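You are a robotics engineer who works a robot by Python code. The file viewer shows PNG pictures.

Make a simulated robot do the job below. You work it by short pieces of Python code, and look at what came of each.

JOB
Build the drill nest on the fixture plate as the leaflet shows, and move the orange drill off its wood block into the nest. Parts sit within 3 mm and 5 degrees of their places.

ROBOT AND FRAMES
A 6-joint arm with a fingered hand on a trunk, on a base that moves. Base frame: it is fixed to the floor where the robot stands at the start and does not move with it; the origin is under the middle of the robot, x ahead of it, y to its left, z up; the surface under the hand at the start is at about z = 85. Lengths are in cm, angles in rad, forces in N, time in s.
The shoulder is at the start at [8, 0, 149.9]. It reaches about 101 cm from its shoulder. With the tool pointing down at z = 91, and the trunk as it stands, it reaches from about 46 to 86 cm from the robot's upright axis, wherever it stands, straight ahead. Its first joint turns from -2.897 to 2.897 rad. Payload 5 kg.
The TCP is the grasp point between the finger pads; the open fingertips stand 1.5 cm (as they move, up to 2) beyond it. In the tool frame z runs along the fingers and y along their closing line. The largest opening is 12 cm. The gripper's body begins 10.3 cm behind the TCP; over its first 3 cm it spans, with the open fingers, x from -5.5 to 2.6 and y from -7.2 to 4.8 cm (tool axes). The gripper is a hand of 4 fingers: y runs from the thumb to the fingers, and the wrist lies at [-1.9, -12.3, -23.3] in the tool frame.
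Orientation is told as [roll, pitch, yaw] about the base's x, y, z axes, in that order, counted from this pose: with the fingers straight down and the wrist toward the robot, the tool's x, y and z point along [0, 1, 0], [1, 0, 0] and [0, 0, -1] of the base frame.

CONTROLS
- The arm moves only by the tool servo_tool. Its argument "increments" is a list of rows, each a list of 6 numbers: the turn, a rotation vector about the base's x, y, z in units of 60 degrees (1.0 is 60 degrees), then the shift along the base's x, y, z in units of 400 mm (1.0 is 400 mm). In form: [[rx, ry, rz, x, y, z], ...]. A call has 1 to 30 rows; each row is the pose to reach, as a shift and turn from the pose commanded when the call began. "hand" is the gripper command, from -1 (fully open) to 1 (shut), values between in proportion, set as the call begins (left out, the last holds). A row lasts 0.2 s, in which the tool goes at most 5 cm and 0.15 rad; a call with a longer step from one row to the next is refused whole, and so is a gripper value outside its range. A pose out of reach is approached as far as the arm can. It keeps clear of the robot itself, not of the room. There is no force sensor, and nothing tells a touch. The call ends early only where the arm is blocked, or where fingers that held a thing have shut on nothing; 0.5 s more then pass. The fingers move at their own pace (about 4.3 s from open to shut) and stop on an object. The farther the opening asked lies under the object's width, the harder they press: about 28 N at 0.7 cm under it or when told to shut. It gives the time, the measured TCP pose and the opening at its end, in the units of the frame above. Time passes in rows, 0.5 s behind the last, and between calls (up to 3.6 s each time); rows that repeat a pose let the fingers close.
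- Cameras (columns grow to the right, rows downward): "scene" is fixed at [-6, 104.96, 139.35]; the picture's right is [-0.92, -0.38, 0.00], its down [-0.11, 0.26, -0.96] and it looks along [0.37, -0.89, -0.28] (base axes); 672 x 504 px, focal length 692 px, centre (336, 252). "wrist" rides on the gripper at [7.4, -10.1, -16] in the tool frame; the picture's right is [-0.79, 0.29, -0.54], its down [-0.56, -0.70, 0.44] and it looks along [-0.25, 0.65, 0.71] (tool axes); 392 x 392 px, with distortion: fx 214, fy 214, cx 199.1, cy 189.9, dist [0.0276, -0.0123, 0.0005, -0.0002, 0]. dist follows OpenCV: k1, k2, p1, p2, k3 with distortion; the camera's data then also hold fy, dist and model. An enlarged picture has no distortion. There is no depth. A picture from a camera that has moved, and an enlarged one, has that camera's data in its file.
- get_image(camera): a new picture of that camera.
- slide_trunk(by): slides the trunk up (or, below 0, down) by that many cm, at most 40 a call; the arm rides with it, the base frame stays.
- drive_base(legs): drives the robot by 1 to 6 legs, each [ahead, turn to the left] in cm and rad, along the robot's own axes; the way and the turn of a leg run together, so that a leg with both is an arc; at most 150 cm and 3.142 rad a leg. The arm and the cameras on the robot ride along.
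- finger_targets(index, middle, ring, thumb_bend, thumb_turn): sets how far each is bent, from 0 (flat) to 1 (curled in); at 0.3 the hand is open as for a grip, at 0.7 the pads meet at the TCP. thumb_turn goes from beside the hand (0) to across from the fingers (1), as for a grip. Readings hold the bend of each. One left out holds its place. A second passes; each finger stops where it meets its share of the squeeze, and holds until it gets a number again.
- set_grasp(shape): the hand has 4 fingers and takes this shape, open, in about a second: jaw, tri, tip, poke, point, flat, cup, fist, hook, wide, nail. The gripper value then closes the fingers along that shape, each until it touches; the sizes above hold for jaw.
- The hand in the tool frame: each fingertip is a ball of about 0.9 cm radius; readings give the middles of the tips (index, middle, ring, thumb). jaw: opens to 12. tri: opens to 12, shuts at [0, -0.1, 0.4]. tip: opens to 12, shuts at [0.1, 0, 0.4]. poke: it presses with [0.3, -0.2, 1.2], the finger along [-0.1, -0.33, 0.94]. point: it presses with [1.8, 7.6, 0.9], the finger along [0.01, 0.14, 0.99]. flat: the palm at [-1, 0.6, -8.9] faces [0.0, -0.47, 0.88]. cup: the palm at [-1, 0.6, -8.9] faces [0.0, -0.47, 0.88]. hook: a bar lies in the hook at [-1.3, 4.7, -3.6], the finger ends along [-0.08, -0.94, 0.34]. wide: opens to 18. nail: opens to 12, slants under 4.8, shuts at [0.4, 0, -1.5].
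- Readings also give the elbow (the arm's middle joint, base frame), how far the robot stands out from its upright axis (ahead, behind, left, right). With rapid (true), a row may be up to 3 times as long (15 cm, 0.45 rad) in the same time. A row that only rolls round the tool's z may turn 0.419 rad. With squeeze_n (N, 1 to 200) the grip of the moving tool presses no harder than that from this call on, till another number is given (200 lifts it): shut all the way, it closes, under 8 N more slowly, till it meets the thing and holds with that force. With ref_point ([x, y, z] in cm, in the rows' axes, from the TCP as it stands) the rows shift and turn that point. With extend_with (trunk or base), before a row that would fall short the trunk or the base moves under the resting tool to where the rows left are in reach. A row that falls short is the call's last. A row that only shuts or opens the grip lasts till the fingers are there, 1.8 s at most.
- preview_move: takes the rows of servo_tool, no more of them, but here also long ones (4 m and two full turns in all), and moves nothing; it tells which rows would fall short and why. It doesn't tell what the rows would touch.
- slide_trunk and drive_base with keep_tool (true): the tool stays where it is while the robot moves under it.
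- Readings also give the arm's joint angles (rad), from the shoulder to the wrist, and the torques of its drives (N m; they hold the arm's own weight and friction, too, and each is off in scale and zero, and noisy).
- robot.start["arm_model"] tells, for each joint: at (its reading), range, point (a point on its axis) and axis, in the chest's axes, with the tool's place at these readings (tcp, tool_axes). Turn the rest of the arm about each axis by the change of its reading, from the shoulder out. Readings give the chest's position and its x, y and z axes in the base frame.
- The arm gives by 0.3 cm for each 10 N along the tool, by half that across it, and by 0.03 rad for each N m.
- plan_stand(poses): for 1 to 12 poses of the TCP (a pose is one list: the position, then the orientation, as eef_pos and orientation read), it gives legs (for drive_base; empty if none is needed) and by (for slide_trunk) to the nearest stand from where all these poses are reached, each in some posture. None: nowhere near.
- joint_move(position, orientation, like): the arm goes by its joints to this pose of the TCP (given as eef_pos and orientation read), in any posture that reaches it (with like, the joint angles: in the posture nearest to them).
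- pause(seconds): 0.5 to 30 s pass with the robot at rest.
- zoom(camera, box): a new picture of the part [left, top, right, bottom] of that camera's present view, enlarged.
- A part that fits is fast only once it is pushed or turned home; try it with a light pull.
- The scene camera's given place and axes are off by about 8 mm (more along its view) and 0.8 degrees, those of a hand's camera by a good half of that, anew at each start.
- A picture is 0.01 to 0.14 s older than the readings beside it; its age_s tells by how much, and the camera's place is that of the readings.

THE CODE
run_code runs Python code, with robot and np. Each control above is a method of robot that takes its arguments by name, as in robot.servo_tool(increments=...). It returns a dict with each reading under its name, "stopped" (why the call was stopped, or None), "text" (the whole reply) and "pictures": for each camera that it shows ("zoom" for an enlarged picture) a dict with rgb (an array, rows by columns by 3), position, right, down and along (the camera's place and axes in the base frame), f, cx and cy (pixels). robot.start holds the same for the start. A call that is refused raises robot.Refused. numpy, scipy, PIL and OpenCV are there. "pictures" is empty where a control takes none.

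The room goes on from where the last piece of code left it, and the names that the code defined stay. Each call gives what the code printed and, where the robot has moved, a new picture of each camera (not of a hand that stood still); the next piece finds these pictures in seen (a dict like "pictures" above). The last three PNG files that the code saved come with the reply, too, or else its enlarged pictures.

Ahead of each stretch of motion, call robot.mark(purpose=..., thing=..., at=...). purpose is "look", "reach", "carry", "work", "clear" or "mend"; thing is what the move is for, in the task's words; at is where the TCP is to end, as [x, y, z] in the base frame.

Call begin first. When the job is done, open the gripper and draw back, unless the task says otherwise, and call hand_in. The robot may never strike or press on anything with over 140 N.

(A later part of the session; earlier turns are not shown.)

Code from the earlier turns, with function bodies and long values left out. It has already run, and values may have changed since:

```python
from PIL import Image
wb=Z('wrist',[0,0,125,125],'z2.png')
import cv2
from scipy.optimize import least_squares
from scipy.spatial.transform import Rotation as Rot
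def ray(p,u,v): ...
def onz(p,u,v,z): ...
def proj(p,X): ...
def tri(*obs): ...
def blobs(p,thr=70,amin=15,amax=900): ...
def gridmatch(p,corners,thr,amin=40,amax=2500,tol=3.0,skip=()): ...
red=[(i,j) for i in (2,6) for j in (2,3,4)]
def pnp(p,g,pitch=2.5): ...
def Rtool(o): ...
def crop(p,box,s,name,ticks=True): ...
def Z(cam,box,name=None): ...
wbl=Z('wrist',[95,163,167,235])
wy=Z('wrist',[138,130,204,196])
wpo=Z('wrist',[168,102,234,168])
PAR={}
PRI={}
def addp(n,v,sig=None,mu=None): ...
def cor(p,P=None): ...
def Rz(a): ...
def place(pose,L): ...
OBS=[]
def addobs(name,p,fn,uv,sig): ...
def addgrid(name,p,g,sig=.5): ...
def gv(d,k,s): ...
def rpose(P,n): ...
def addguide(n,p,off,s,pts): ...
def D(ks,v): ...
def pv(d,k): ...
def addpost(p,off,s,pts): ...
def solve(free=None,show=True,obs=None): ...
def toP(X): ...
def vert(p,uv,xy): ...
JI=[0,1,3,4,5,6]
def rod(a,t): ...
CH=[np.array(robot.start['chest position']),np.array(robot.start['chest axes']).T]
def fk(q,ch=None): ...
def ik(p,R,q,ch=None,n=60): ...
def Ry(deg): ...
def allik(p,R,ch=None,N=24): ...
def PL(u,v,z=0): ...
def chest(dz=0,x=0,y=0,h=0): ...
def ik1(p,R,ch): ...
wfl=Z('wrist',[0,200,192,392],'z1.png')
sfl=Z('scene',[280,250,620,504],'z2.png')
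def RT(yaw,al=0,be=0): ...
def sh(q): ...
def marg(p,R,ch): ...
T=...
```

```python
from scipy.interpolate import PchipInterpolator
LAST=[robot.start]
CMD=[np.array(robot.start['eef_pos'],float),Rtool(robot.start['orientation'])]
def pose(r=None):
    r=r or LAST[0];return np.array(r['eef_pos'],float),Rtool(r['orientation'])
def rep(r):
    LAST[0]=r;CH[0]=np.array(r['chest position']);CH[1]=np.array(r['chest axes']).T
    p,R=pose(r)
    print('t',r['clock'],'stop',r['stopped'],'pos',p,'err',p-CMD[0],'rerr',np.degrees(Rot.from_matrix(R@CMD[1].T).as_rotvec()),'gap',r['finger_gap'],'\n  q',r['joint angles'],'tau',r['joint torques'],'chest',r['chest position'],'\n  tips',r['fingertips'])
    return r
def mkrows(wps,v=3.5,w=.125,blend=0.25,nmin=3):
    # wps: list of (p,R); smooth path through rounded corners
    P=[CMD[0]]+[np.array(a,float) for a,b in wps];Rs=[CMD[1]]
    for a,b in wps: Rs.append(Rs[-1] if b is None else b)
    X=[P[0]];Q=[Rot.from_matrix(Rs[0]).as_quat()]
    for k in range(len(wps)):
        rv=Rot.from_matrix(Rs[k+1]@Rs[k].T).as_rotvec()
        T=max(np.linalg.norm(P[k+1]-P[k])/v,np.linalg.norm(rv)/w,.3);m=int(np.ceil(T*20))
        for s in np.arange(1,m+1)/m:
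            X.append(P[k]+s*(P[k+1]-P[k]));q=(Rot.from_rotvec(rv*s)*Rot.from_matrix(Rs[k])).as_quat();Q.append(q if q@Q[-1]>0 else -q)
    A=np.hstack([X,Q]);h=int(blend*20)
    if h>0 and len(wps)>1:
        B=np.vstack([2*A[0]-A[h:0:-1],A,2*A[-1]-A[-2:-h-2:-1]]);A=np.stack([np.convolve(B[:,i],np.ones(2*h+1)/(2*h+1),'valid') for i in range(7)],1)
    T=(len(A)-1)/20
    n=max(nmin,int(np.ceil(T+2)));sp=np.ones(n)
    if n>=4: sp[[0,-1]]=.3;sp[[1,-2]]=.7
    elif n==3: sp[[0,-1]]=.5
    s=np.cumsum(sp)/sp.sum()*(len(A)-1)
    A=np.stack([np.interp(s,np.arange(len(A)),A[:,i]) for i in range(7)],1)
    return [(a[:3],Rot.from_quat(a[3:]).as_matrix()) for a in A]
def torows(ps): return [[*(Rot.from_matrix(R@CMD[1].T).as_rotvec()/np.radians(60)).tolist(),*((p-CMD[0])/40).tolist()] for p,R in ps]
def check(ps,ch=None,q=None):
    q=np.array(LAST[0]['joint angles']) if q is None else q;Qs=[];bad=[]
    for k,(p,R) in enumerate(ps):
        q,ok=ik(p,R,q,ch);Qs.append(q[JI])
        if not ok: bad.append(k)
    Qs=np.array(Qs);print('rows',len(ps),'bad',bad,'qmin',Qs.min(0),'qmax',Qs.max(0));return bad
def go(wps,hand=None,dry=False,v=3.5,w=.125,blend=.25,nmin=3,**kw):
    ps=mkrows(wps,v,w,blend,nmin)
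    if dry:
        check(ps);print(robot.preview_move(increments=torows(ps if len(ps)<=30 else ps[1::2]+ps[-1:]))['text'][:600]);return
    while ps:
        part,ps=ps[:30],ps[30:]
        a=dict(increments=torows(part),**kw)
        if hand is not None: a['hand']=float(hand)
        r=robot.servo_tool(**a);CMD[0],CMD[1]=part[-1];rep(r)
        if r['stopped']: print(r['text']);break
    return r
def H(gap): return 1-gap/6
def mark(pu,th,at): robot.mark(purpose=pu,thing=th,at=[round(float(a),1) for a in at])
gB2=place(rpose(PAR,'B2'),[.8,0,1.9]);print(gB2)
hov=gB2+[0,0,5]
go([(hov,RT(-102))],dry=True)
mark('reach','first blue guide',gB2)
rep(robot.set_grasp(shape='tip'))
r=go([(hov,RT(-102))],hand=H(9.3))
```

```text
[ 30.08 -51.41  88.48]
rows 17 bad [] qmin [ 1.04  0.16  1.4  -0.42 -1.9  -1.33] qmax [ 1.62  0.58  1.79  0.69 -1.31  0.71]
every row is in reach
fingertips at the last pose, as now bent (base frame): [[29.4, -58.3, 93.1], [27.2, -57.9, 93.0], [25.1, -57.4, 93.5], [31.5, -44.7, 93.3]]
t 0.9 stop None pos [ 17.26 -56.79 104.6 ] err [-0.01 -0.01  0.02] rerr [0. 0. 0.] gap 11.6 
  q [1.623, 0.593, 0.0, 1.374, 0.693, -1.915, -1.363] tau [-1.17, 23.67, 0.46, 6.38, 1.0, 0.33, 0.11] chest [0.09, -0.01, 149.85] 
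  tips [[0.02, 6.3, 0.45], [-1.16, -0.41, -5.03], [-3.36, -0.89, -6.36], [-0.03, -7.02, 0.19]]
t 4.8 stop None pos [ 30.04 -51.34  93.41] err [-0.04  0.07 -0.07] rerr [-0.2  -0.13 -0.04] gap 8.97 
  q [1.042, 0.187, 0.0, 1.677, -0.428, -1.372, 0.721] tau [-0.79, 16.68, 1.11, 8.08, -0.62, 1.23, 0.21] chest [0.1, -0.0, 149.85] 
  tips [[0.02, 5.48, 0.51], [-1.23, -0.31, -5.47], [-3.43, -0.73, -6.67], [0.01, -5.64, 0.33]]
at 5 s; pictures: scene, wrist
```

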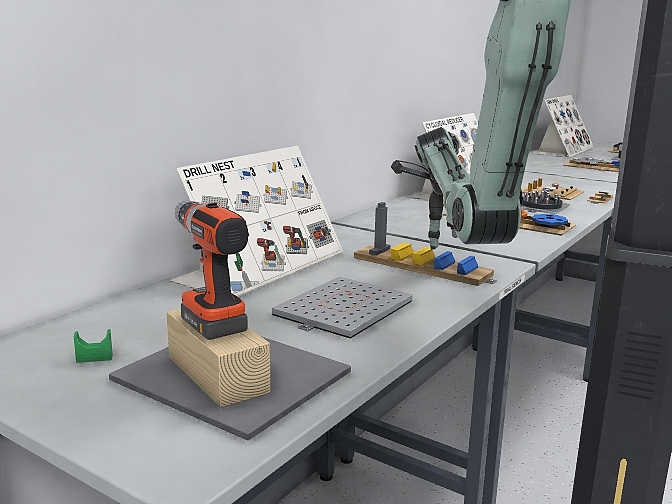

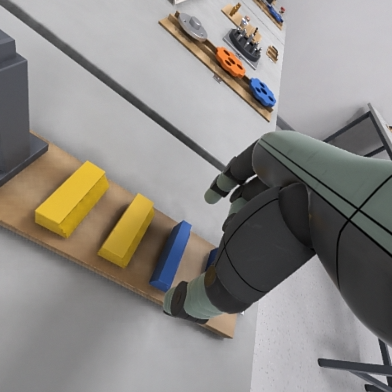

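```python
NK=[0]
def newkey(sr=.0015,st=.03):
    NK[0]+=1;k='k%d'%NK[0];addp(k,np.zeros(6),[sr]*3+[st]*3);return k
def full(cam):
    p=dict(robot.get_image(camera=cam)['pictures'][cam]);p['cam']=cam;p['tcp']=pose()[0];return p
def ZA(cam,X,key=None,m=6,name=None):
    f=full(cam);uv=proj(cor(f),X);lo=uv.min(0)-m;hi=uv.max(0)+m;c=(lo+hi)/2
    Wd,Ht=(672,504) if cam=='scene' else (392,392)
    s=min(1,max((hi-lo)[0]/Wd,(hi-lo)[1]/Ht,1/6));w=np.array([Wd,Ht])*s
    lo=np.clip(c-w/2,0,np.array([Wd,Ht])-w)
    p=Z(cam,[*lo,*(lo+w)],name);p['tcp'],p['R']=pose();p['key']=key;return p
def prism(prof,L):
    n=len(prof);V=[[a,-L/2,z] for a,z in prof]+[[a,L/2,z] for a,z in prof]
    E=[(i,(i+1)%n) for i in range(n)]+[(n+i,n+(i+1)%n) for i in range(n)]+[(i,n+i) for i in range(n)]
    F=[list(range(n)),list(range(n,2*n))]+[[i,(i+1)%n,n+(i+1)%n,n+i] for i in range(n)]
    return np.array(V,float),E,F
def join(*ms):
    V=[];E=[];F=[]
    for v,e,f in ms:
        o=len(V);V+=list(v);E+=[(a+o,b+o) for a,b in e];F+=[[a+o for a in x] for x in f]
    return np.array(V),E,F
def boxm(w,L,z0,z1): return prism([(-w/2,z0),(-w/2,z1),(w/2,z1),(w/2,z0)],L)
def mesh(kind,P=None):
    P=P or PAR;d=P['d'+kind]
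    if kind in 'BY':
        L,Hh,wt,wb_,h1,h2=d;return prism([(0,0),(0,Hh),(wt,Hh),(wt,Hh-h1),(wb_,h2),(wb_,0)],L)
    if kind=='P': return join(boxm(d[0],d[1],0,d[2]),boxm(d[3],d[4],d[2],d[5]),boxm(d[6],d[7],d[5],d[8]))
    if kind=='G':
        W,T,Hh,a1,a2,h2,a3,h3=d
        return prism([(-W/2,0),(-W/2,Hh),(-a1,Hh),(-a2,h2),(-a3,h3),(a3,h3),(a2,h2),(a1,Hh),(W/2,Hh),(W/2,0)],T)
def hidden(o,X,Ms):
    out=np.zeros(len(X),bool);Dv=X-o;Ln=np.linalg.norm(Dv,axis=1)
    for V,F in Ms:
        for f in F:
            Q=V[f];n=np.cross(Q-Q.mean(0),np.roll(Q,-1,0)-Q.mean(0)).sum(0);n/=np.linalg.norm(n)
            t=((Q[0]-o)@n)/(Dv@n+1e-12);ok=(t>0)&((1-t)*Ln>.03)
            e1=Q[1]-Q[0];e1/=np.linalg.norm(e1);B=np.stack([e1,np.cross(n,e1)],1);poly=((Q-Q[0])@B).astype(np.float32)
            for k in np.where(ok&~out)[0]:
                if cv2.pointPolygonTest(poly,tuple(map(float,(o+t[k]*Dv[k]-Q[0])@B)),False)>0: out[k]=True
    return out
def cmask(rgb,kind):
    h=cv2.cvtColor(cv2.GaussianBlur(rgb,(0,0),1),cv2.COLOR_RGB2HSV).astype(int);Hh,S,V=h[...,0],h[...,1],h[...,2]
    if kind=='B': return (abs(Hh-110)<10)&(S>110)
    if kind=='Y': return (abs(Hh-24)<6)&(S>160)
    if kind=='G': return (abs(Hh-70)<14)&(S>105)
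    if kind=='P': return (V<125)&(V>35)&(S<70)&(rgb[...,2].astype(int)>=rgb[...,1].astype(int)-1)
from scipy.ndimage import map_coordinates
def findedges(p,V,E,F,kind,rng=6,others=(),step=7,gmin=2.0,excl=None):
    c=cor(p);img=cv2.GaussianBlur(p['rgb'].astype(np.float32),(0,0),.9);M=cmask(p['rgb'],kind);Ht,Wd=M.shape;out=[]
    uvV=proj(c,V)
    for a,b in E:
        l=np.linalg.norm(uvV[a]-uvV[b]);n=int(min(l/step,14))
        if n<1: continue
        ts=(np.arange(n)+.5)/n*.8+.1;X=V[a]+ts[:,None]*(V[b]-V[a]);hd=hidden(c['position'],X,[(V,F),*others]);uv=proj(c,X)
        tg=(uvV[b]-uvV[a])/l;nr=np.array([-tg[1],tg[0]]);ss=np.arange(-rng-1,rng+1.01,.5)
        for t,q,h in zip(ts,uv,hd):
            if h or not(rng+3<q[0]<Wd-rng-4 and rng+3<q[1]<Ht-rng-4): continue
            if excl is not None and excl[int(q[1]),int(q[0])]: continue
            pts=q+ss[:,None,None]*nr+np.arange(-2,3)[None,:,None]*tg
            pr=np.stack([map_coordinates(img[...,k],[pts[...,1],pts[...,0]],order=1).mean(1) for k in range(3)],1)
            g=np.linalg.norm(pr[2:]-pr[:-2],axis=1);s2=ss[1:-1]
            pk=[k for k in range(1,len(g)-1) if g[k]>=g[k-1] and g[k]>g[k+1] and g[k]>max(gmin,.3*g.max())]
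            if not pk: continue
            k=min(pk,key=lambda k:abs(s2[k])-3*g[k]/g.max());s=s2[k]+.5*.5*(g[k-1]-g[k+1])/(g[k-1]-2*g[k]+g[k+1])
            e=q+s*nr
            if not any(M[int(round(w[1])),int(round(w[0]))] for w in (e+2.5*nr,e-2.5*nr)): continue
            out.append((a,b,t,*e,*nr))
    return np.array(out)
def eres(p,V,ed,P=None):
    a=ed[:,0].astype(int);b=ed[:,1].astype(int);X=V[a]+ed[:,2:3]*(V[b]-V[a])
    return ((proj(cor(p,P),X)-ed[:,3:5])*ed[:,5:7]).sum(1)
def overlay(p,items,name=None,s=2,pts=()):
    im=crop(p,[0,0,p['rgb'].shape[1],p['rgb'].shape[0]],s,None);c=cor(p)
    for V,E,F in items:
        for a,b in E:
            X=V[a]+np.linspace(0,1,25)[:,None]*(V[b]-V[a]);hd=hidden(c['position'],X,[(V,F)])
            for q in proj(c,X)[~hd]: cv2.circle(im,(int(round(q[0]*s)),int(round(q[1]*s))),1,(255,0,255),-1)
    for X in pts:
        q=proj(c,X)[0];cv2.drawMarker(im,(int(round(q[0]*s)),int(round(q[1]*s))),(0,255,0),cv2.MARKER_CROSS,9,1)
    if name: Image.fromarray(im).save(name)
    return im
def rackm(n,P=None):
    P=P or PAR;V,E,F=mesh(n[0],P);return place(rpose(P,n),V),E,F
k1=newkey()
W1={n:ZA('wrist',rackm(n)[0],k1) for n in ('B2','Y1','Y2')}
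Image.fromarray(np.hstack([overlay(W1[n],[rackm(n)],s=1.5) for n in W1])).save('z1.png')
def tipsW(r=None):
    r=r or LAST[0];p,R=pose(r);return p+np.array(r['fingertips'])@R.T
st1=ZA('scene',tipsW()[[0,3]]);tp1=tipsW()
overlay(st1,[],'z2.png',pts=tp1[[0,3]])
```

```text
at 5 s; pictures: z1.png, z2.png
```

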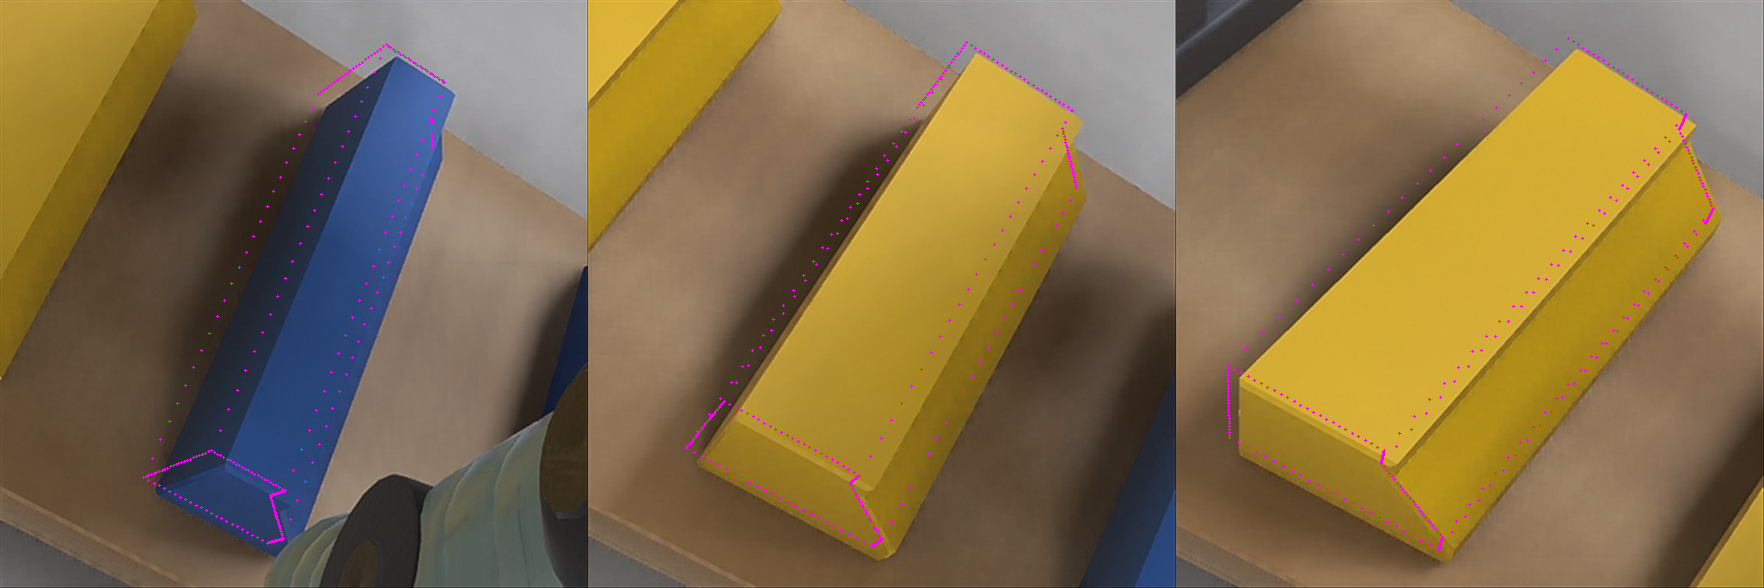

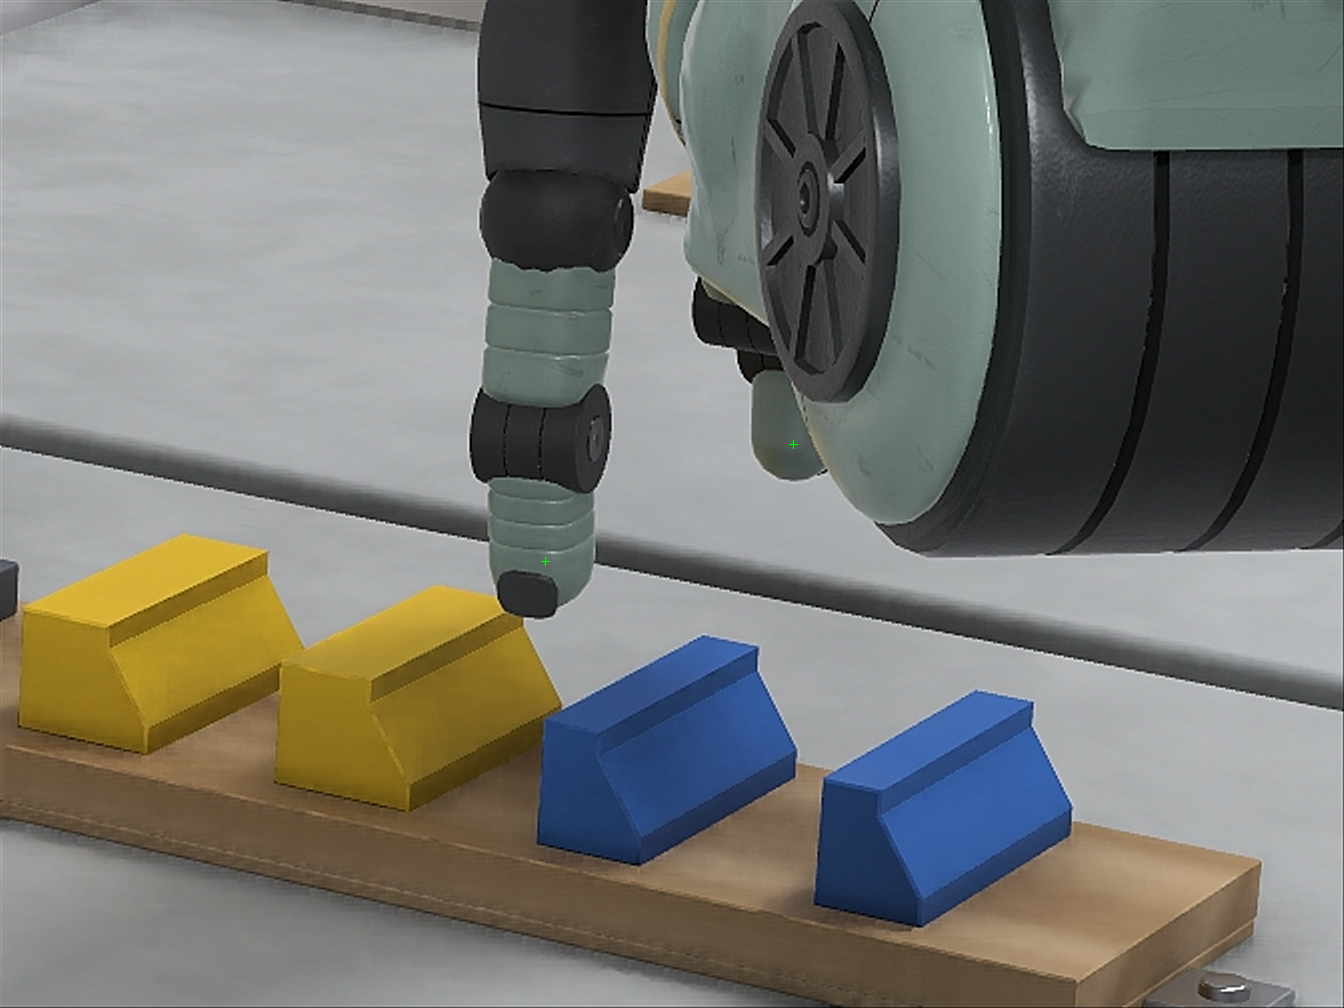

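```python
RES=[]
def addres(name,fn): RES.append((name,fn))
for name,p,fn,uv,sig in OBS: addres(name,(lambda p,fn,uv,sig:lambda P:((proj(cor(p,P),fn(P))-uv)/sig).ravel())(p,fn,uv,sig))
def addobs(name,p,fn,uv,sig):
    uv=np.array(uv,float);addres(name,lambda P:((proj(cor(p,P),fn(P))-uv)/sig).ravel())
k0=newkey()
for p in (wb,wbl,wy,wpo): p['key']=k0;p['tcp']=np.array(robot.start['eef_pos'])
def solve(free=None,show=True):
    free=free or list(PAR)
    def unpack(x):
        P=dict(PAR);i=0
        for n in free: m=len(PAR[n]);P[n]=x[i:i+m];i+=m
        return P
    def res(x):
        P=unpack(x);r=[fn(P) for name,fn in RES]
        for n in free:
            if n in PRI: r.append((P[n]-PRI[n][0])/PRI[n][1])
        return np.concatenate(r)
    s=least_squares(res,np.concatenate([PAR[n] for n in free]),x_scale='jac',loss='soft_l1',f_scale=2.,max_nfev=15)
    PAR.update(unpack(s.x));sd=np.sqrt(np.diag(np.linalg.pinv(s.jac.T@s.jac)));i=0
    if show:
        for n in free:
            m=len(PAR[n]);print(n,np.round(PAR[n],4 if m==6 else 3).tolist(),'+-',np.round(sd[i:i+m],3).tolist() if n[0] not in 'kd' else '');i+=m
        print([(name,round(float(np.sqrt((fn(PAR)**2).mean())),2)) for name,fn in RES])
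def xf(T,V): return np.array(V,float)@T[1].T+T[0]
def fitobj(kind,T,pics,rngs=(14,8,4,3),others=(),dof=6,quiet=False):
    V,E,F=mesh(kind);T=(np.array(T[0],float),T[1]);c=V.mean(0)
    for rng in rngs:
        eds=[findedges(p,xf(T,V),E,F,kind,rng,others,excl=p.get('excl')) for p in pics]
        def mk(x):
            R=Rot.from_rotvec(x[:3]).as_matrix()@T[1];return (T[0]+T[1]@c-R@c+x[3:],R)
        sr=np.array([.1,.1,.1]) if dof==6 and rng<10 else np.array([1e-4,1e-4,.05])
        s=least_squares(lambda x:np.concatenate([eres(p,xf(mk(x),V),e) for p,e in zip(pics,eds) if len(e)]+[x[:3]/sr,x[3:]/.5]),np.zeros(6),loss='soft_l1',f_scale=.7,x_scale='jac')
        T=mk(s.x)
    if not quiet: print('fit',kind,[(len(e),round(float(np.median(np.abs(eres(p,xf(T,V),e)))),2)) for p,e in zip(pics,eds) if len(e)])
    return T,eds
def rT(n): q=rpose(PAR,n);return (q[:3],Rz(q[3]))
def addrack(n,p,sig=1.5):
    oth=[(rackm(m)[0],rackm(m)[2]) for m in ONRACK if m!=n]
    T,eds=fitobj(n[0],rT(n),[p],others=oth,dof=4);e=eds[0]
    addres(n+'e',lambda P:eres(p,rackm(n,P)[0],e,P)/sig)
ONRACK=['B1','B2','Y1','Y2','PO']
for n in W1: addrack(n,W1[n])
addobs('tips1',st1,lambda P:tp1[[0,3]],[(794/2,437/2),(541/2,562/2)],2)
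solve()
Image.fromarray(np.hstack([overlay(W1[n],[rackm(n)],s=1.5) for n in W1])).save('z1.png')
```

```text
fit B [(79, 0.44)]
fit Y [(116, 0.39)]
fit Y [(138, 0.59)]
scene [-0.0175, 0.0039, -0.018, 0.2779, 0.5547, 0.8708] +- [0.0, 0.003, 0.001, 0.477, 0.093, 0.607]
wrist [-0.0014, -0.0018, 0.0005, 0.0015, -0.2055, 0.0047] +- [0.002, 0.002, 0.002, 0.064, 0.068, 0.12]
plate [42.787, -19.437, 86.564, -1.78] +- [0.119, 0.153, 0.069, 0.003]
pitch [2.483] +- [0.009]
dB [7.0903, 2.5501, 1.2408, 2.2354, 0.502, 0.5621] +- 
dY [6.6748, 2.559, 2.0269, 3.0268, 0.4887, 0.5517] +- 
rackz [86.607] +- [0.067]
rackyaw [2.932] +- [0.003]
B1 [24.988, -50.2] +- [0.037, 0.041]
B2 [30.824, -51.441] +- [0.034, 0.043]
Y1 [36.649, -52.662] +- [0.042, 0.052]
Y2 [42.468, -53.926] +- [0.058, 0.064]
PO [47.422, -54.982] +- [0.073, 0.076]
dP [2.122, 6.902, 1.164, 1.875, 2.538, 11.482, 1.211, 1.77, 12.57] +- 
k1 [0.0003, 0.0004, 0.0007, -0.0021, -0.003, -0.0172] +- 
k2 [0.0005, -0.0, -0.0008, -0.0019, 0.0026, 0.0182] +- 
[('gs', 0.21), ('gw', 0.43), ('B1', 0.62), ('B1', 0.82), ('B2', 0.52), ('B2', 0.69), ('Y1', 0.69), ('Y1', 0.83), ('Y2', 0.6), ('Y2', 0.67), ('PO', 0.78), ('PO', 0.78), ('thumb', 0.39), ('B2e', 0.51), ('Y1e', 0.49), ('Y2e', 0.83), ('tips1', 0.73)]
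at 5 s; pictures: z1.png
```

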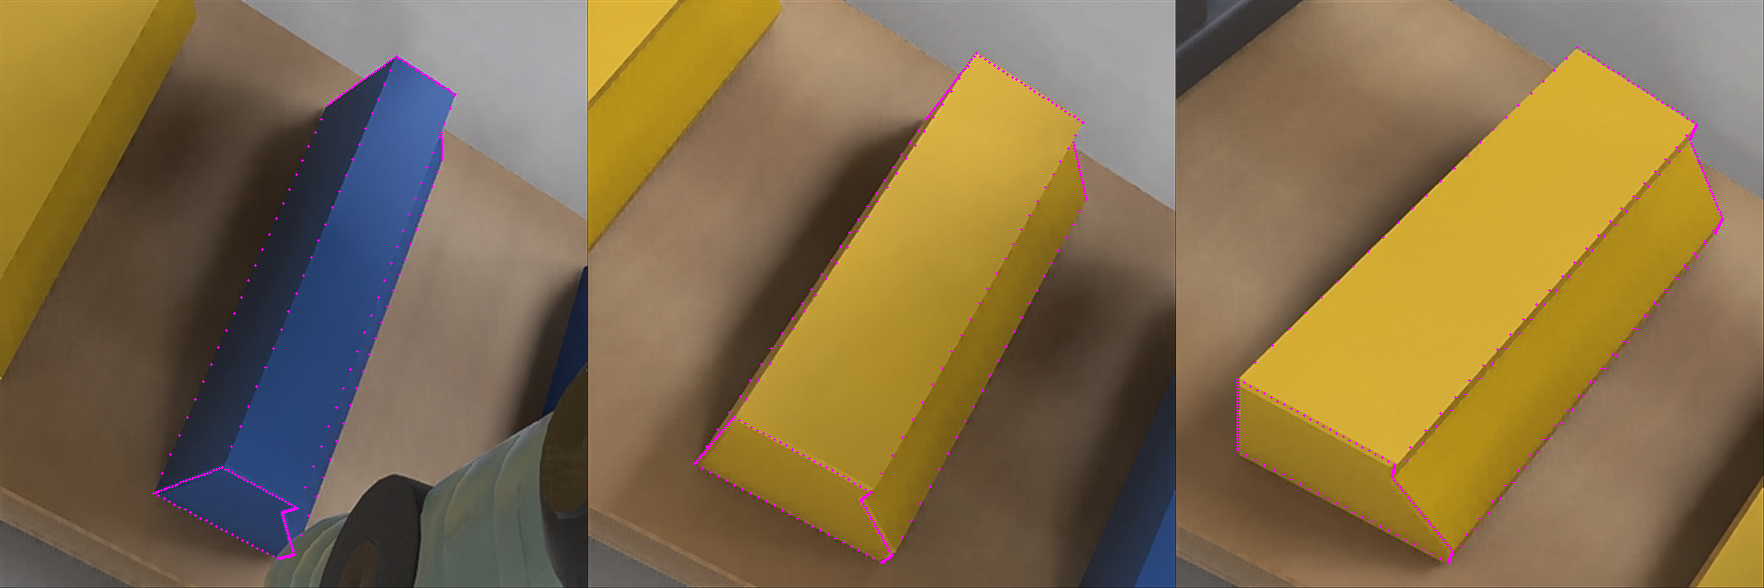

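```python
def grip(h,n=1,**kw): return rep(robot.servo_tool(increments=[[0]*6]*n,hand=float(h),**kw))
gB2=place(rpose(PAR,'B2'),[.82,0.06,1.85]);print(gB2)
mark('reach','first blue guide',gB2)
go([(gB2,RT(-102))],v=2)
grip(1,squeeze_n=24)
def look(kind,T,key=None,save=True,m=8):
    V=xf(T,mesh(kind)[0]);V=np.vstack([V,V-[0,0,1]])
    return ZA('wrist',V,key,m),ZA('scene',V,None,m)
def show2(pw,ps,items,pts=(),sw=2.2):
    overlay(pw,items,'z1.png',sw,pts)
    im=overlay(ps,items,None,3,pts);uv=proj(cor(ps),np.vstack([i[0] for i in items]))*3;lo=np.maximum(uv.min(0)-250,0).astype(int);hi=(uv.max(0)+250).astype(int)
    Image.fromarray(im[lo[1]:hi[1],lo[0]:hi[0]]).save('z2.png')
def it(kind,T): V,E,F=mesh(kind);return (xf(T,V),E,F)
pw,ps=look('B',rT('B2'));show2(pw,ps,[rackm('B2')],tipsW()[[0,3]])
```

```text
[ 30.01 -51.33  88.46]
t 6.1 stop None pos [ 30.01 -51.31  88.43] err [ 0.    0.02 -0.03] rerr [-0.2  -0.13  0.01] gap 8.97 
  q [1.042, 0.171, 0.0, 1.55, -0.443, -1.241, 0.78] tau [-0.16, 15.32, 1.33, 7.46, -0.88, 1.18, 0.14] chest [0.1, -0.0, 149.85] 
  tips [[0.02, 5.48, 0.51], [-1.23, -0.31, -5.47], [-3.43, -0.73, -6.67], [0.01, -5.64, 0.33]]
t 7.8 stop None pos [ 30.01 -51.24  88.44] err [ 0.    0.09 -0.02] rerr [-0.2  -0.13  0.01] gap 6.34 
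  q [1.042, 0.171, 0.0, 1.552, -0.443, -1.241, 0.78] tau [-0.69, 15.69, 0.42, 8.3, -0.94, 1.19, 0.16] chest [0.1, 0.01, 149.85] 
  tips [[0.11, 4.13, 0.51], [-1.2, -0.55, -6.36], [-3.3, -0.75, -7.27], [0.0, -4.3, 0.29]]
at 8 s; pictures: scene, wrist, z1.png, z2.png
```

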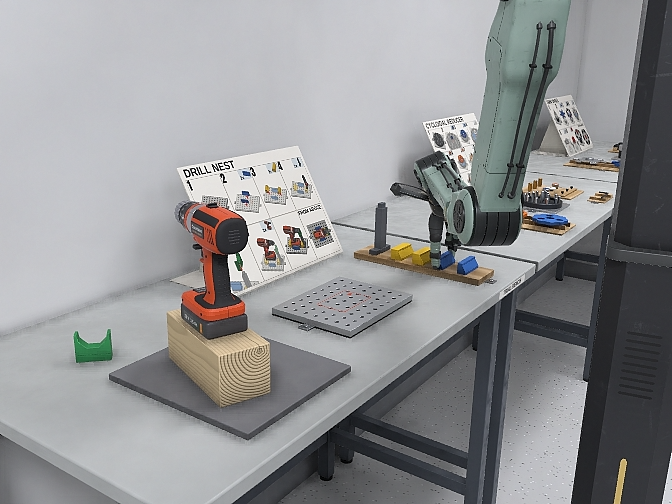

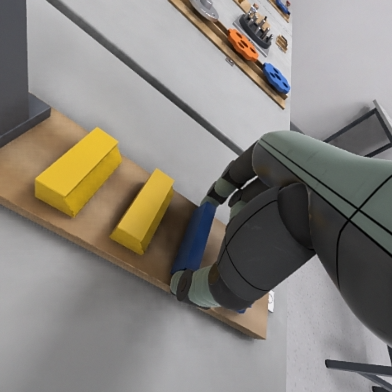

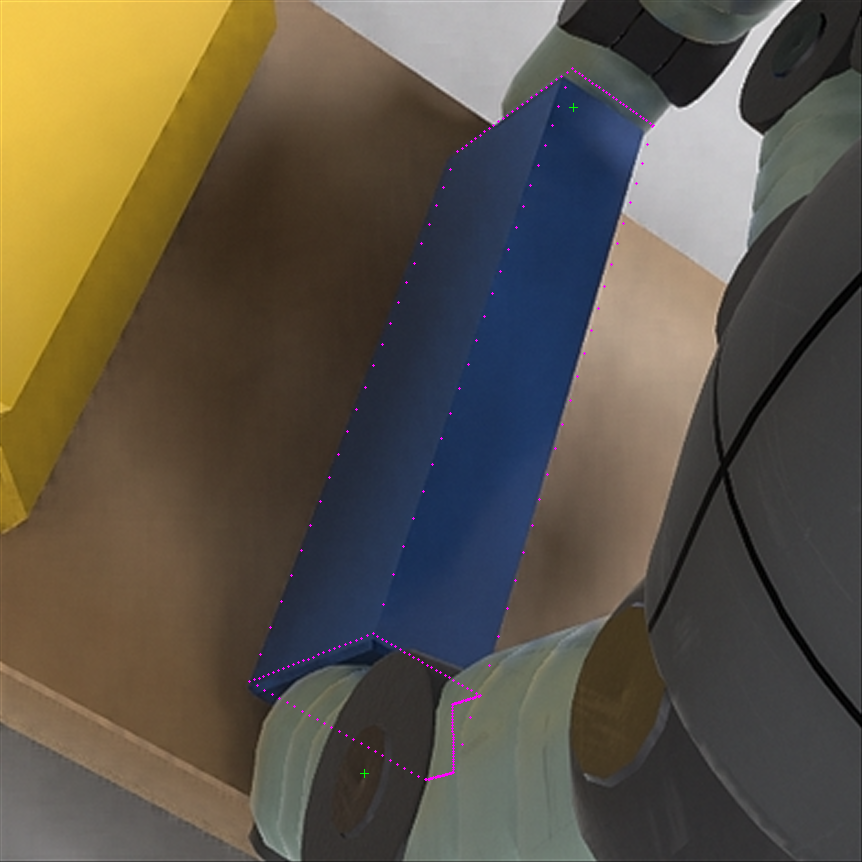

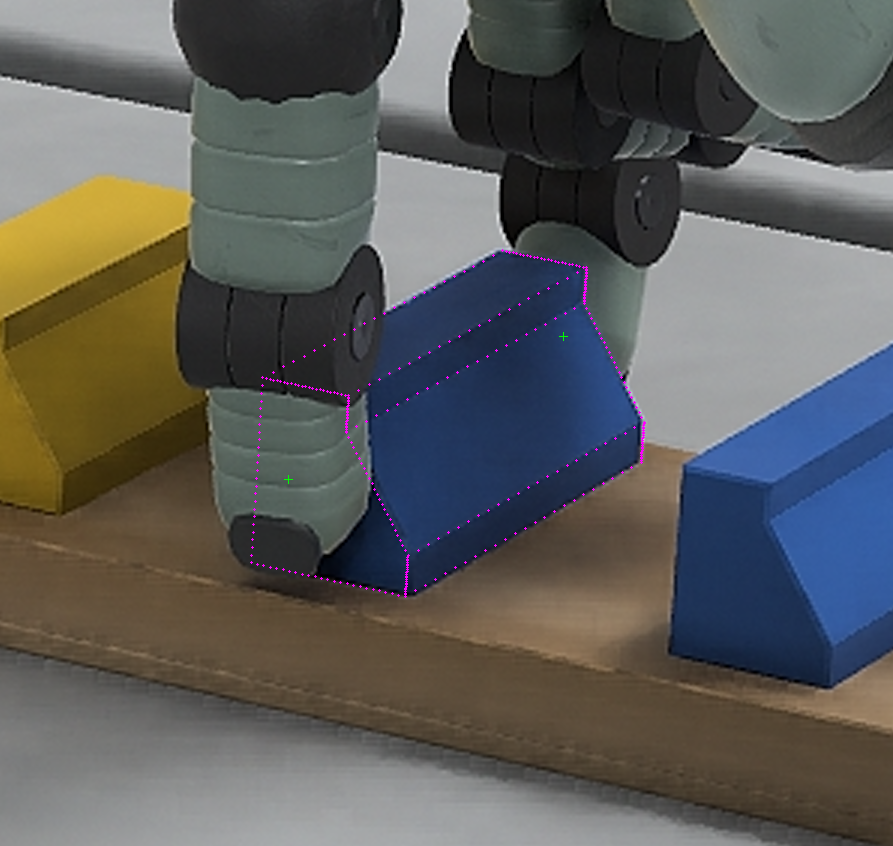

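```python
def mul(A,B): return (A[0]+A[1]@B[0],A[1]@B[1])
def inv(A): return (-A[1].T@A[0],A[1].T)
def PT_(u,v,z,yawdeg): return (PL(u,v,z),Rz(PAR['plate'][3]+np.radians(yawdeg)))
HELD=mul(inv(pose()),rT('B2'))
tg=mul(PT_(0,5.85,2.2,-90),inv(HELD));print(tg[0])
mark('carry','first blue guide',tg[0]-[0,0,2.2])
r=go([(CMD[0]+[0,0,2.2],None)],v=.9)
if r['finger_gap']>5.5 and not r['stopped']:
    d=tg[0]-CMD[0]
    go([(CMD[0]+d*.12+[0,0,1.8],None),(tg[0]-d*.12+[0,0,1.8],tg[1]),tg],blend=.8)
pw,ps=look('B',mul(pose(),HELD));show2(pw,ps,[it('B',mul(pose(),HELD))])
```

```text
[ 47.69 -20.45  90.6 ]
t 9.1 stop None pos [ 29.88 -51.38  90.65] err [-0.13 -0.05 -0.01] rerr [ 0.09  0.16 -0.04] gap 6.29 
  q [1.044, 0.18, 0.0, 1.606, -0.431, -1.304, 0.747] tau [-0.52, 16.81, 0.57, 7.61, -0.69, 1.15, 0.12] chest [0.11, -0.01, 149.85] 
  tips [[0.11, 4.13, 0.51], [-1.21, -0.24, -7.02], [-3.29, -0.47, -7.83], [0.1, -4.36, 0.42]]
t 12.1 stop None pos [ 47.52 -20.54  90.7 ] err [-0.17 -0.09  0.1 ] rerr [-0.16 -0.2  -0.19] gap 6.29 
  q [0.195, 0.077, 0.0, 1.733, -0.665, -1.768, 1.44] tau [-0.06, 13.8, 0.06, 7.54, -1.24, 0.34, 0.16] chest [0.12, 0.02, 149.85] 
  tips [[0.11, 4.13, 0.51], [-1.21, -0.24, -7.02], [-3.29, -0.47, -7.83], [0.1, -4.36, 0.42]]
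at 12 s; pictures: scene, wrist, z1.png, z2.png
```

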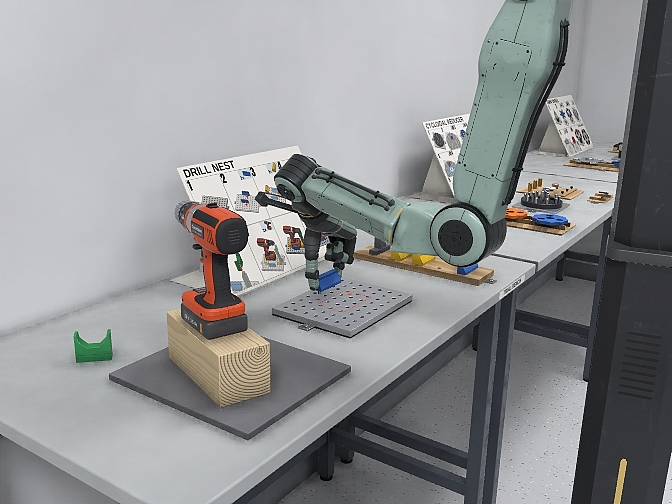

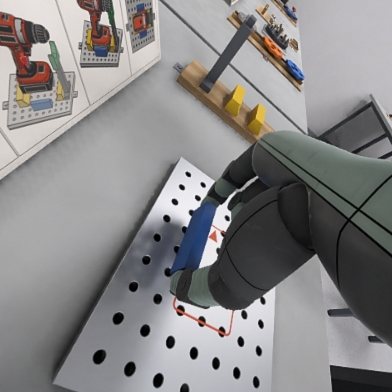

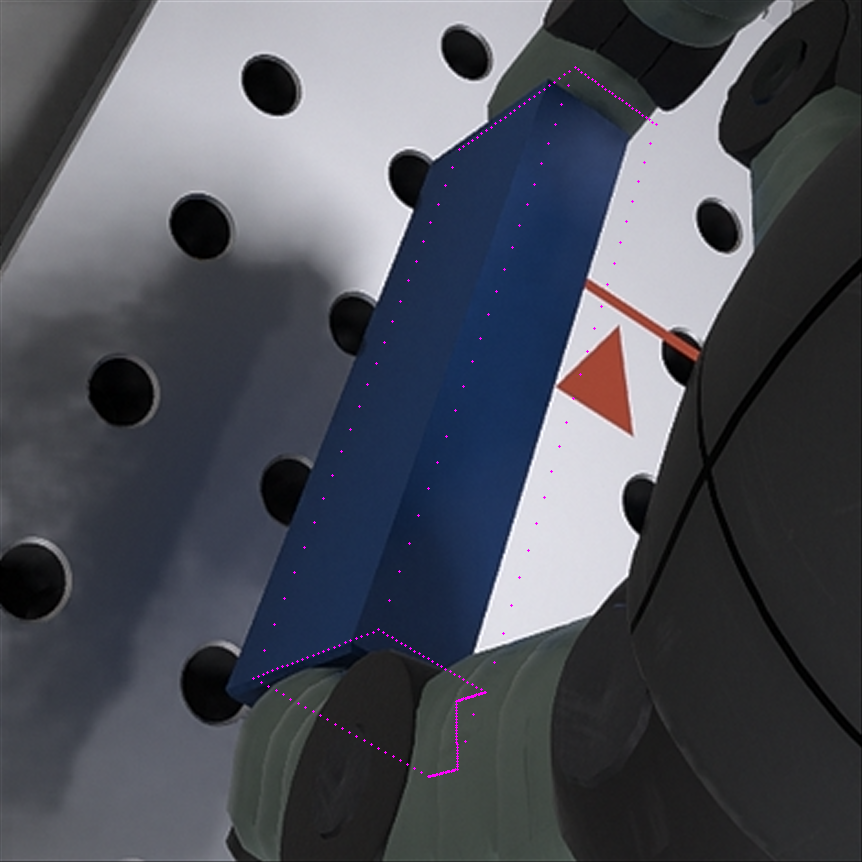

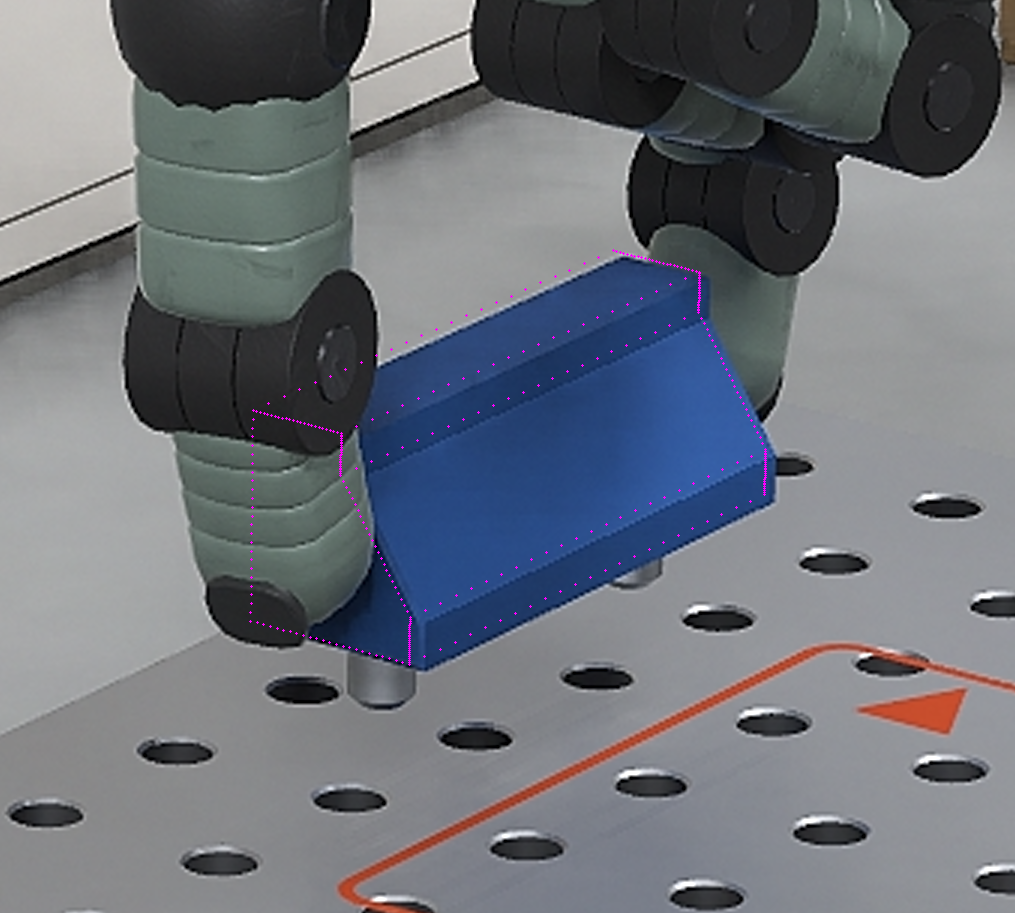

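```python
def holes(p,skip=(),rad=.43,tol=.5):
    c=cor(p);g=cv2.cvtColor(p['rgb'],cv2.COLOR_RGB2GRAY).astype(np.float32);Ht,Wd=g.shape;out={};n=81
    a=np.linspace(-1.1,1.1,n);U,Vv=np.meshgrid(a,a);rr=[]
    for i in range(9):
        for j in range(7):
            if (i,j) in red or (i,j) in skip: continue
            L=np.stack([U.ravel()+(i-4)*PAR['pitch'][0],Vv.ravel()+(j-3)*PAR['pitch'][0],0*U.ravel()],1);X=place(PAR['plate'],L)
            if ((X-c['position'])@c['along']).min()<1: continue
            uv=proj(c,X);ins=((uv[:,0]>1)&(uv[:,0]<Wd-2)&(uv[:,1]>1)&(uv[:,1]<Ht-2)).reshape(n,n)
            if not ins[np.hypot(U,Vv)<.8].all(): continue
            pa=map_coordinates(g,[uv[:,1],uv[:,0]],order=1,mode='nearest').reshape(n,n)
            bg=np.median(pa);lo=np.percentile(pa,4)
            if bg-lo<20: continue
            m=(pa<lo+.42*(bg-lo)).astype(np.uint8);k,l,s,cc=cv2.connectedComponentsWithStats(m)
            if k<2: continue
            b=1+s[1:,4].argmax();cs=cv2.findContours((l==b).astype(np.uint8),cv2.RETR_EXTERNAL,cv2.CHAIN_APPROX_NONE)[0][0]
            if len(cs)<20: continue
            (cx,cy),(d1,d2),an=cv2.fitEllipse(cs);d1*=2.2/80;d2*=2.2/80;du,dv=(cx-40)*2.2/80,(cy-40)*2.2/80
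            ar=cv2.contourArea(cs)*(2.2/80)**2/(np.pi*d1*d2/4)
            if .62<d1 and .74<d2<1.0 and abs(ar-1)<.025 and np.hypot(du,dv)<tol:
                out[(i,j)]=proj(c,PL((i-4)*PAR['pitch'][0]+du,(j-3)*PAR['pitch'][0]+dv))[0];rr.append((du,dv,d1,d2))
    if rr: print('holes',len(out),'mean',np.mean(rr,0).round(3).tolist(),'sd',np.std(rr,0).round(3).tolist())
    return out
k=newkey()
ph=[]
for box in ([70,260,200,390],[120,160,230,270],[170,280,280,390]):
    p=Z('wrist',box);p['tcp'],p['R']=pose();p['key']=k;ph.append(p);g=holes(p)
    if g: addgrid('g',p,g,1.)
pw['key']=k;ONRACK.remove('B2')
p=ZA('wrist',rackm('PO')[0],k);addrack('PO',p);ppo=p
solve()
T,eds=fitobj('B',mul(pose(),HELD),[pw,ps])
def rel(T,G):
    E=mul(inv(G),T);return 'd',E[0].round(3).tolist(),'rot',np.degrees(Rot.from_matrix(E[1]).as_rotvec())
print(rel(T,PT_(0,5.85,0,-90)),rel(T,mul(pose(),HELD)))
show2(pw,ps,[it('B',T)],xf(T,[[.85,-2.5,-1],[.85,2.5,-1]]));overlay(ppo,[rackm('PO'),rackm('Y2')],'z3.png')
```

```text
holes 7 mean [-0.324, 0.276, 0.794, 0.806] sd [0.014, 0.012, 0.012, 0.008]
holes 3 mean [-0.38, 0.276, 0.78, 0.812] sd [0.011, 0.007, 0.019, 0.033]
holes 7 mean [-0.325, 0.335, 0.794, 0.814] sd [0.01, 0.018, 0.008, 0.006]
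fit P [(108, 0.65)]
scene [-0.0176, 0.0068, -0.017, -0.5652, 0.5287, -0.742] +- [0.0, 0.001, 0.001, 0.209, 0.091, 0.218]
wrist [-0.0027, 0.0003, 0.0029, -0.0476, -0.2896, -0.3088] +- [0.001, 0.001, 0.001, 0.058, 0.053, 0.07]
plate [43.086, -19.108, 86.498, -1.784] +- [0.051, 0.05, 0.068, 0.001]
pitch [2.508] +- [0.003]
dB [7.1606, 2.5796, 1.2535, 2.2571, 0.5076, 0.5725] +- 
dY [6.7445, 2.5873, 2.0485, 3.0588, 0.4937, 0.5602] +- 
rackz [86.541] +- [0.068]
rackyaw [2.929] +- [0.001]
B1 [25.004, -50.111] +- [0.029, 0.03]
B2 [30.893, -51.383] +- [0.027, 0.026]
Y1 [36.776, -52.637] +- [0.027, 0.026]
Y2 [42.652, -53.934] +- [0.029, 0.027]
PO [47.65, -55.01] +- [0.032, 0.03]
dP [2.15, 6.992, 1.16, 1.956, 2.553, 11.606, 1.215, 1.796, 12.732] +- 
k1 [0.0007, 0.0003, 0.0009, -0.0, -0.0006, -0.0788] +- 
k2 [0.0005, 0.0002, -0.0007, -0.0126, 0.0061, 0.039] +- 
k3 [-0.0007, 0.0002, -0.0004, -0.0214, -0.0109, 0.017] +- 
[('gs', 0.22), ('gw', 0.45), ('B1', 0.61), ('B1', 0.84), ('B2', 0.5), ('B2', 0.7), ('Y1', 0.7), ('Y1', 0.84), ('Y2', 0.59), ('Y2', 0.69), ('PO', 0.84), ('PO', 1.07), ('thumb', 0.3), ('B2e', 0.53), ('Y1e', 0.51), ('Y2e', 0.82), ('tips1', 1.28), ('g', 0.17), ('g', 0.3), ('g', 0.1), ('POe', 0.62)]
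fit B [(66, 0.2), (96, 0.26)]
('d', [0.149, 0.264, 2.24], 'rot', array([ 0.07,  0.77, -0.03])) ('d', [-0.218, -0.231, -0.132], 'rot', array([-0.04,  0.54, -0.03]))
at 12 s; pictures: z1.png, z2.png, z3.png
```

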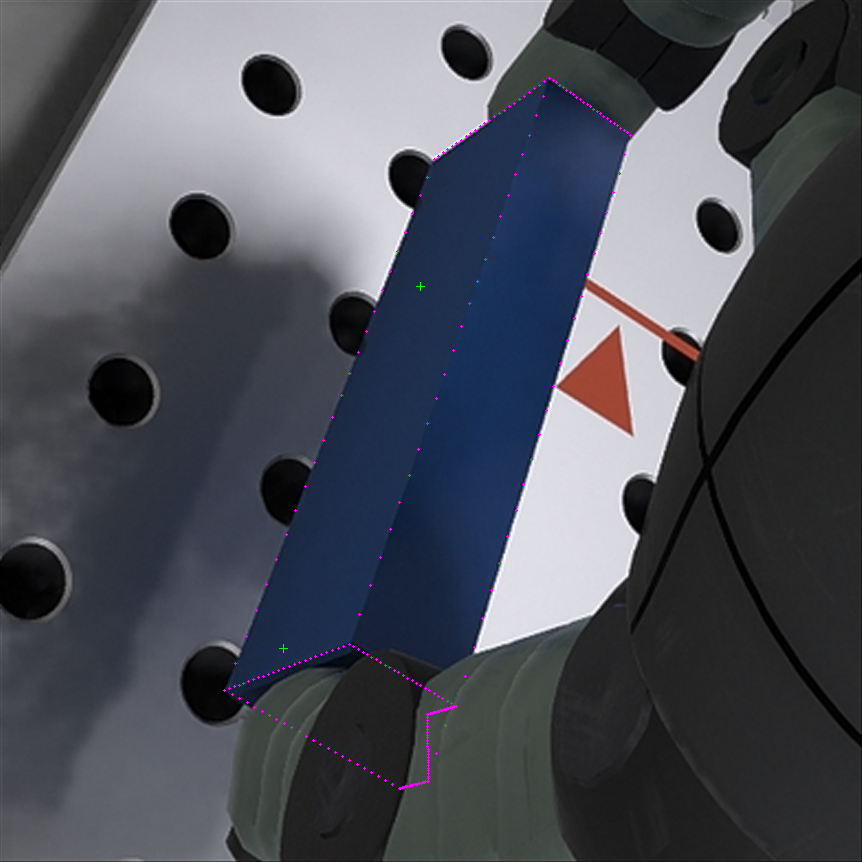

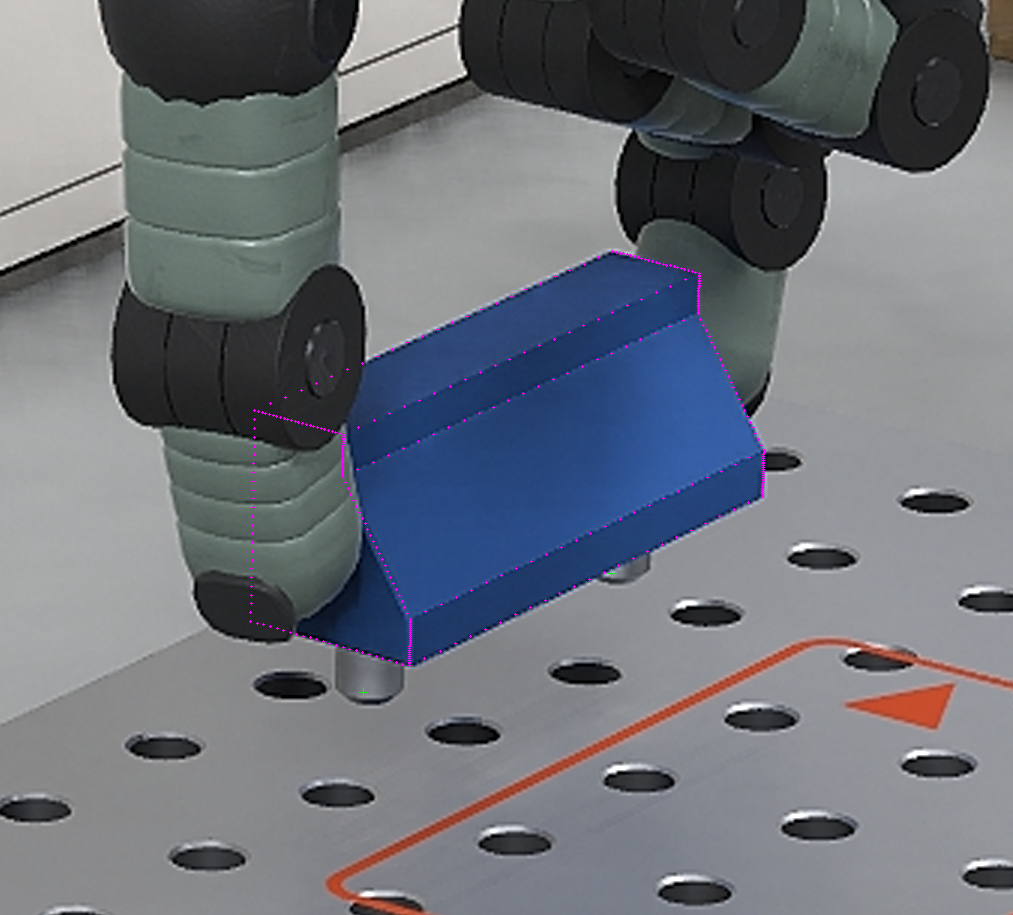

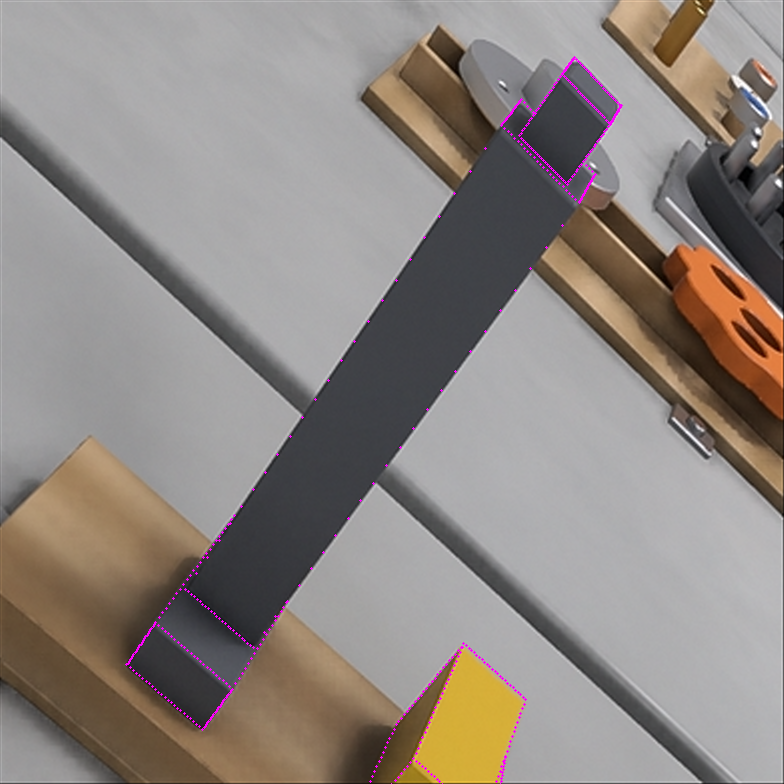

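```python
uv=proj(cor(ps),it('B',T)[0])*3;lo=np.maximum(uv.min(0)-250,0).astype(int)
for a in (.85,.9,.95,1.): print(a,(proj(cor(ps),xf(T,[[a,-2.5,-.8],[a,2.5,-.8]]))*3-lo).ravel())
PEG=.93
def align(T,G,dz,v=1.,nmin=3,rot=True,**kw):
    G2=(G[0]+[0,0,dz],G[1] if rot else T[1]);Dl=mul(G2,inv(T));t=mul(Dl,(CMD[0],CMD[1]))
    return go([t],v=v,nmin=nmin,**kw)
def meas(kind,G,pegs=None,others=(),dof=6):
    global T,HELD,pw,ps
    T=mul(pose(),HELD);k=newkey();pw,ps=look(kind,T,k)
    V=it(kind,T)[0];c=V.mean(0);cu=toP(c)
    p2=ZA('wrist',[PL(np.clip(cu[0]+a,-11,11),np.clip(cu[1]+b,-8.5,8.5)) for a in(-7,7) for b in(-7,7)],k)
    n0=len(RES)
    for p in (pw,p2):
        g=holes(p,tol=.3)
        if g: addgrid('g',p,g,.6)
    if len(RES)>n0:
        old=RES[:n0];del RES[:n0];solve([k],show=False);RES[:0]=old
    T,eds=fitobj(kind,T,[pw,ps],others=others,dof=dof);HELD=mul(inv(pose()),T)
    print(rel(T,G))
    a=0 if kind=='P' else PEG
    pg=np.array([[a,-2.5,-1],[a,2.5,-1]]);print('pegs',(xf(mul(inv(G),T),pg)-pg-[0,0,1]).round(3).tolist())
    show2(pw,ps,[it(kind,T)],xf(G,pg*[1,1,0]))
HELD=mul(inv(pose()),T);G=PT_(0,2*PAR['pitch'][0]+PEG,0,-90)
align(T,G,1.25)
meas('B',G)
```

```text
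0.85 [363.65 675.96 611.13 557.18]
0.9 [367.14 676.94 614.57 558.12]
0.95 [370.63 677.93 618.02 559.06]
1.0 [374.13 678.92 621.46 560.  ]
t 13.3 stop None pos [ 48.   -20.31  89.65] err [-0.01 -0.06  0.03] rerr [ 0.1  -0.28 -0.28] gap 6.28 
  q [0.192, 0.091, 0.0, 1.688, -0.658, -1.754, 1.457] tau [0.09, 13.74, 0.88, 6.96, -1.24, 0.51, 0.23] chest [0.09, 0.02, 149.85] 
  tips [[0.03, 4.14, 0.49], [-1.21, -0.24, -7.02], [-3.29, -0.47, -7.83], [0.08, -4.36, 0.37]]
holes 4 mean [-0.036, -0.156, 0.775, 0.815] sd [0.003, 0.011, 0.03, 0.031]
holes 14 mean [-0.023, -0.144, 0.78, 0.816] sd [0.006, 0.008, 0.028, 0.031]
fit B [(65, 0.25), (94, 0.19)]
('d', [-0.141, -0.054, 1.195], 'rot', array([-0.19,  0.13, -0.13]))
pegs [[-0.148, -0.06, 0.201], [-0.137, -0.06, 0.185]]
at 13 s; pictures: scene, wrist, z1.png, z2.png
```

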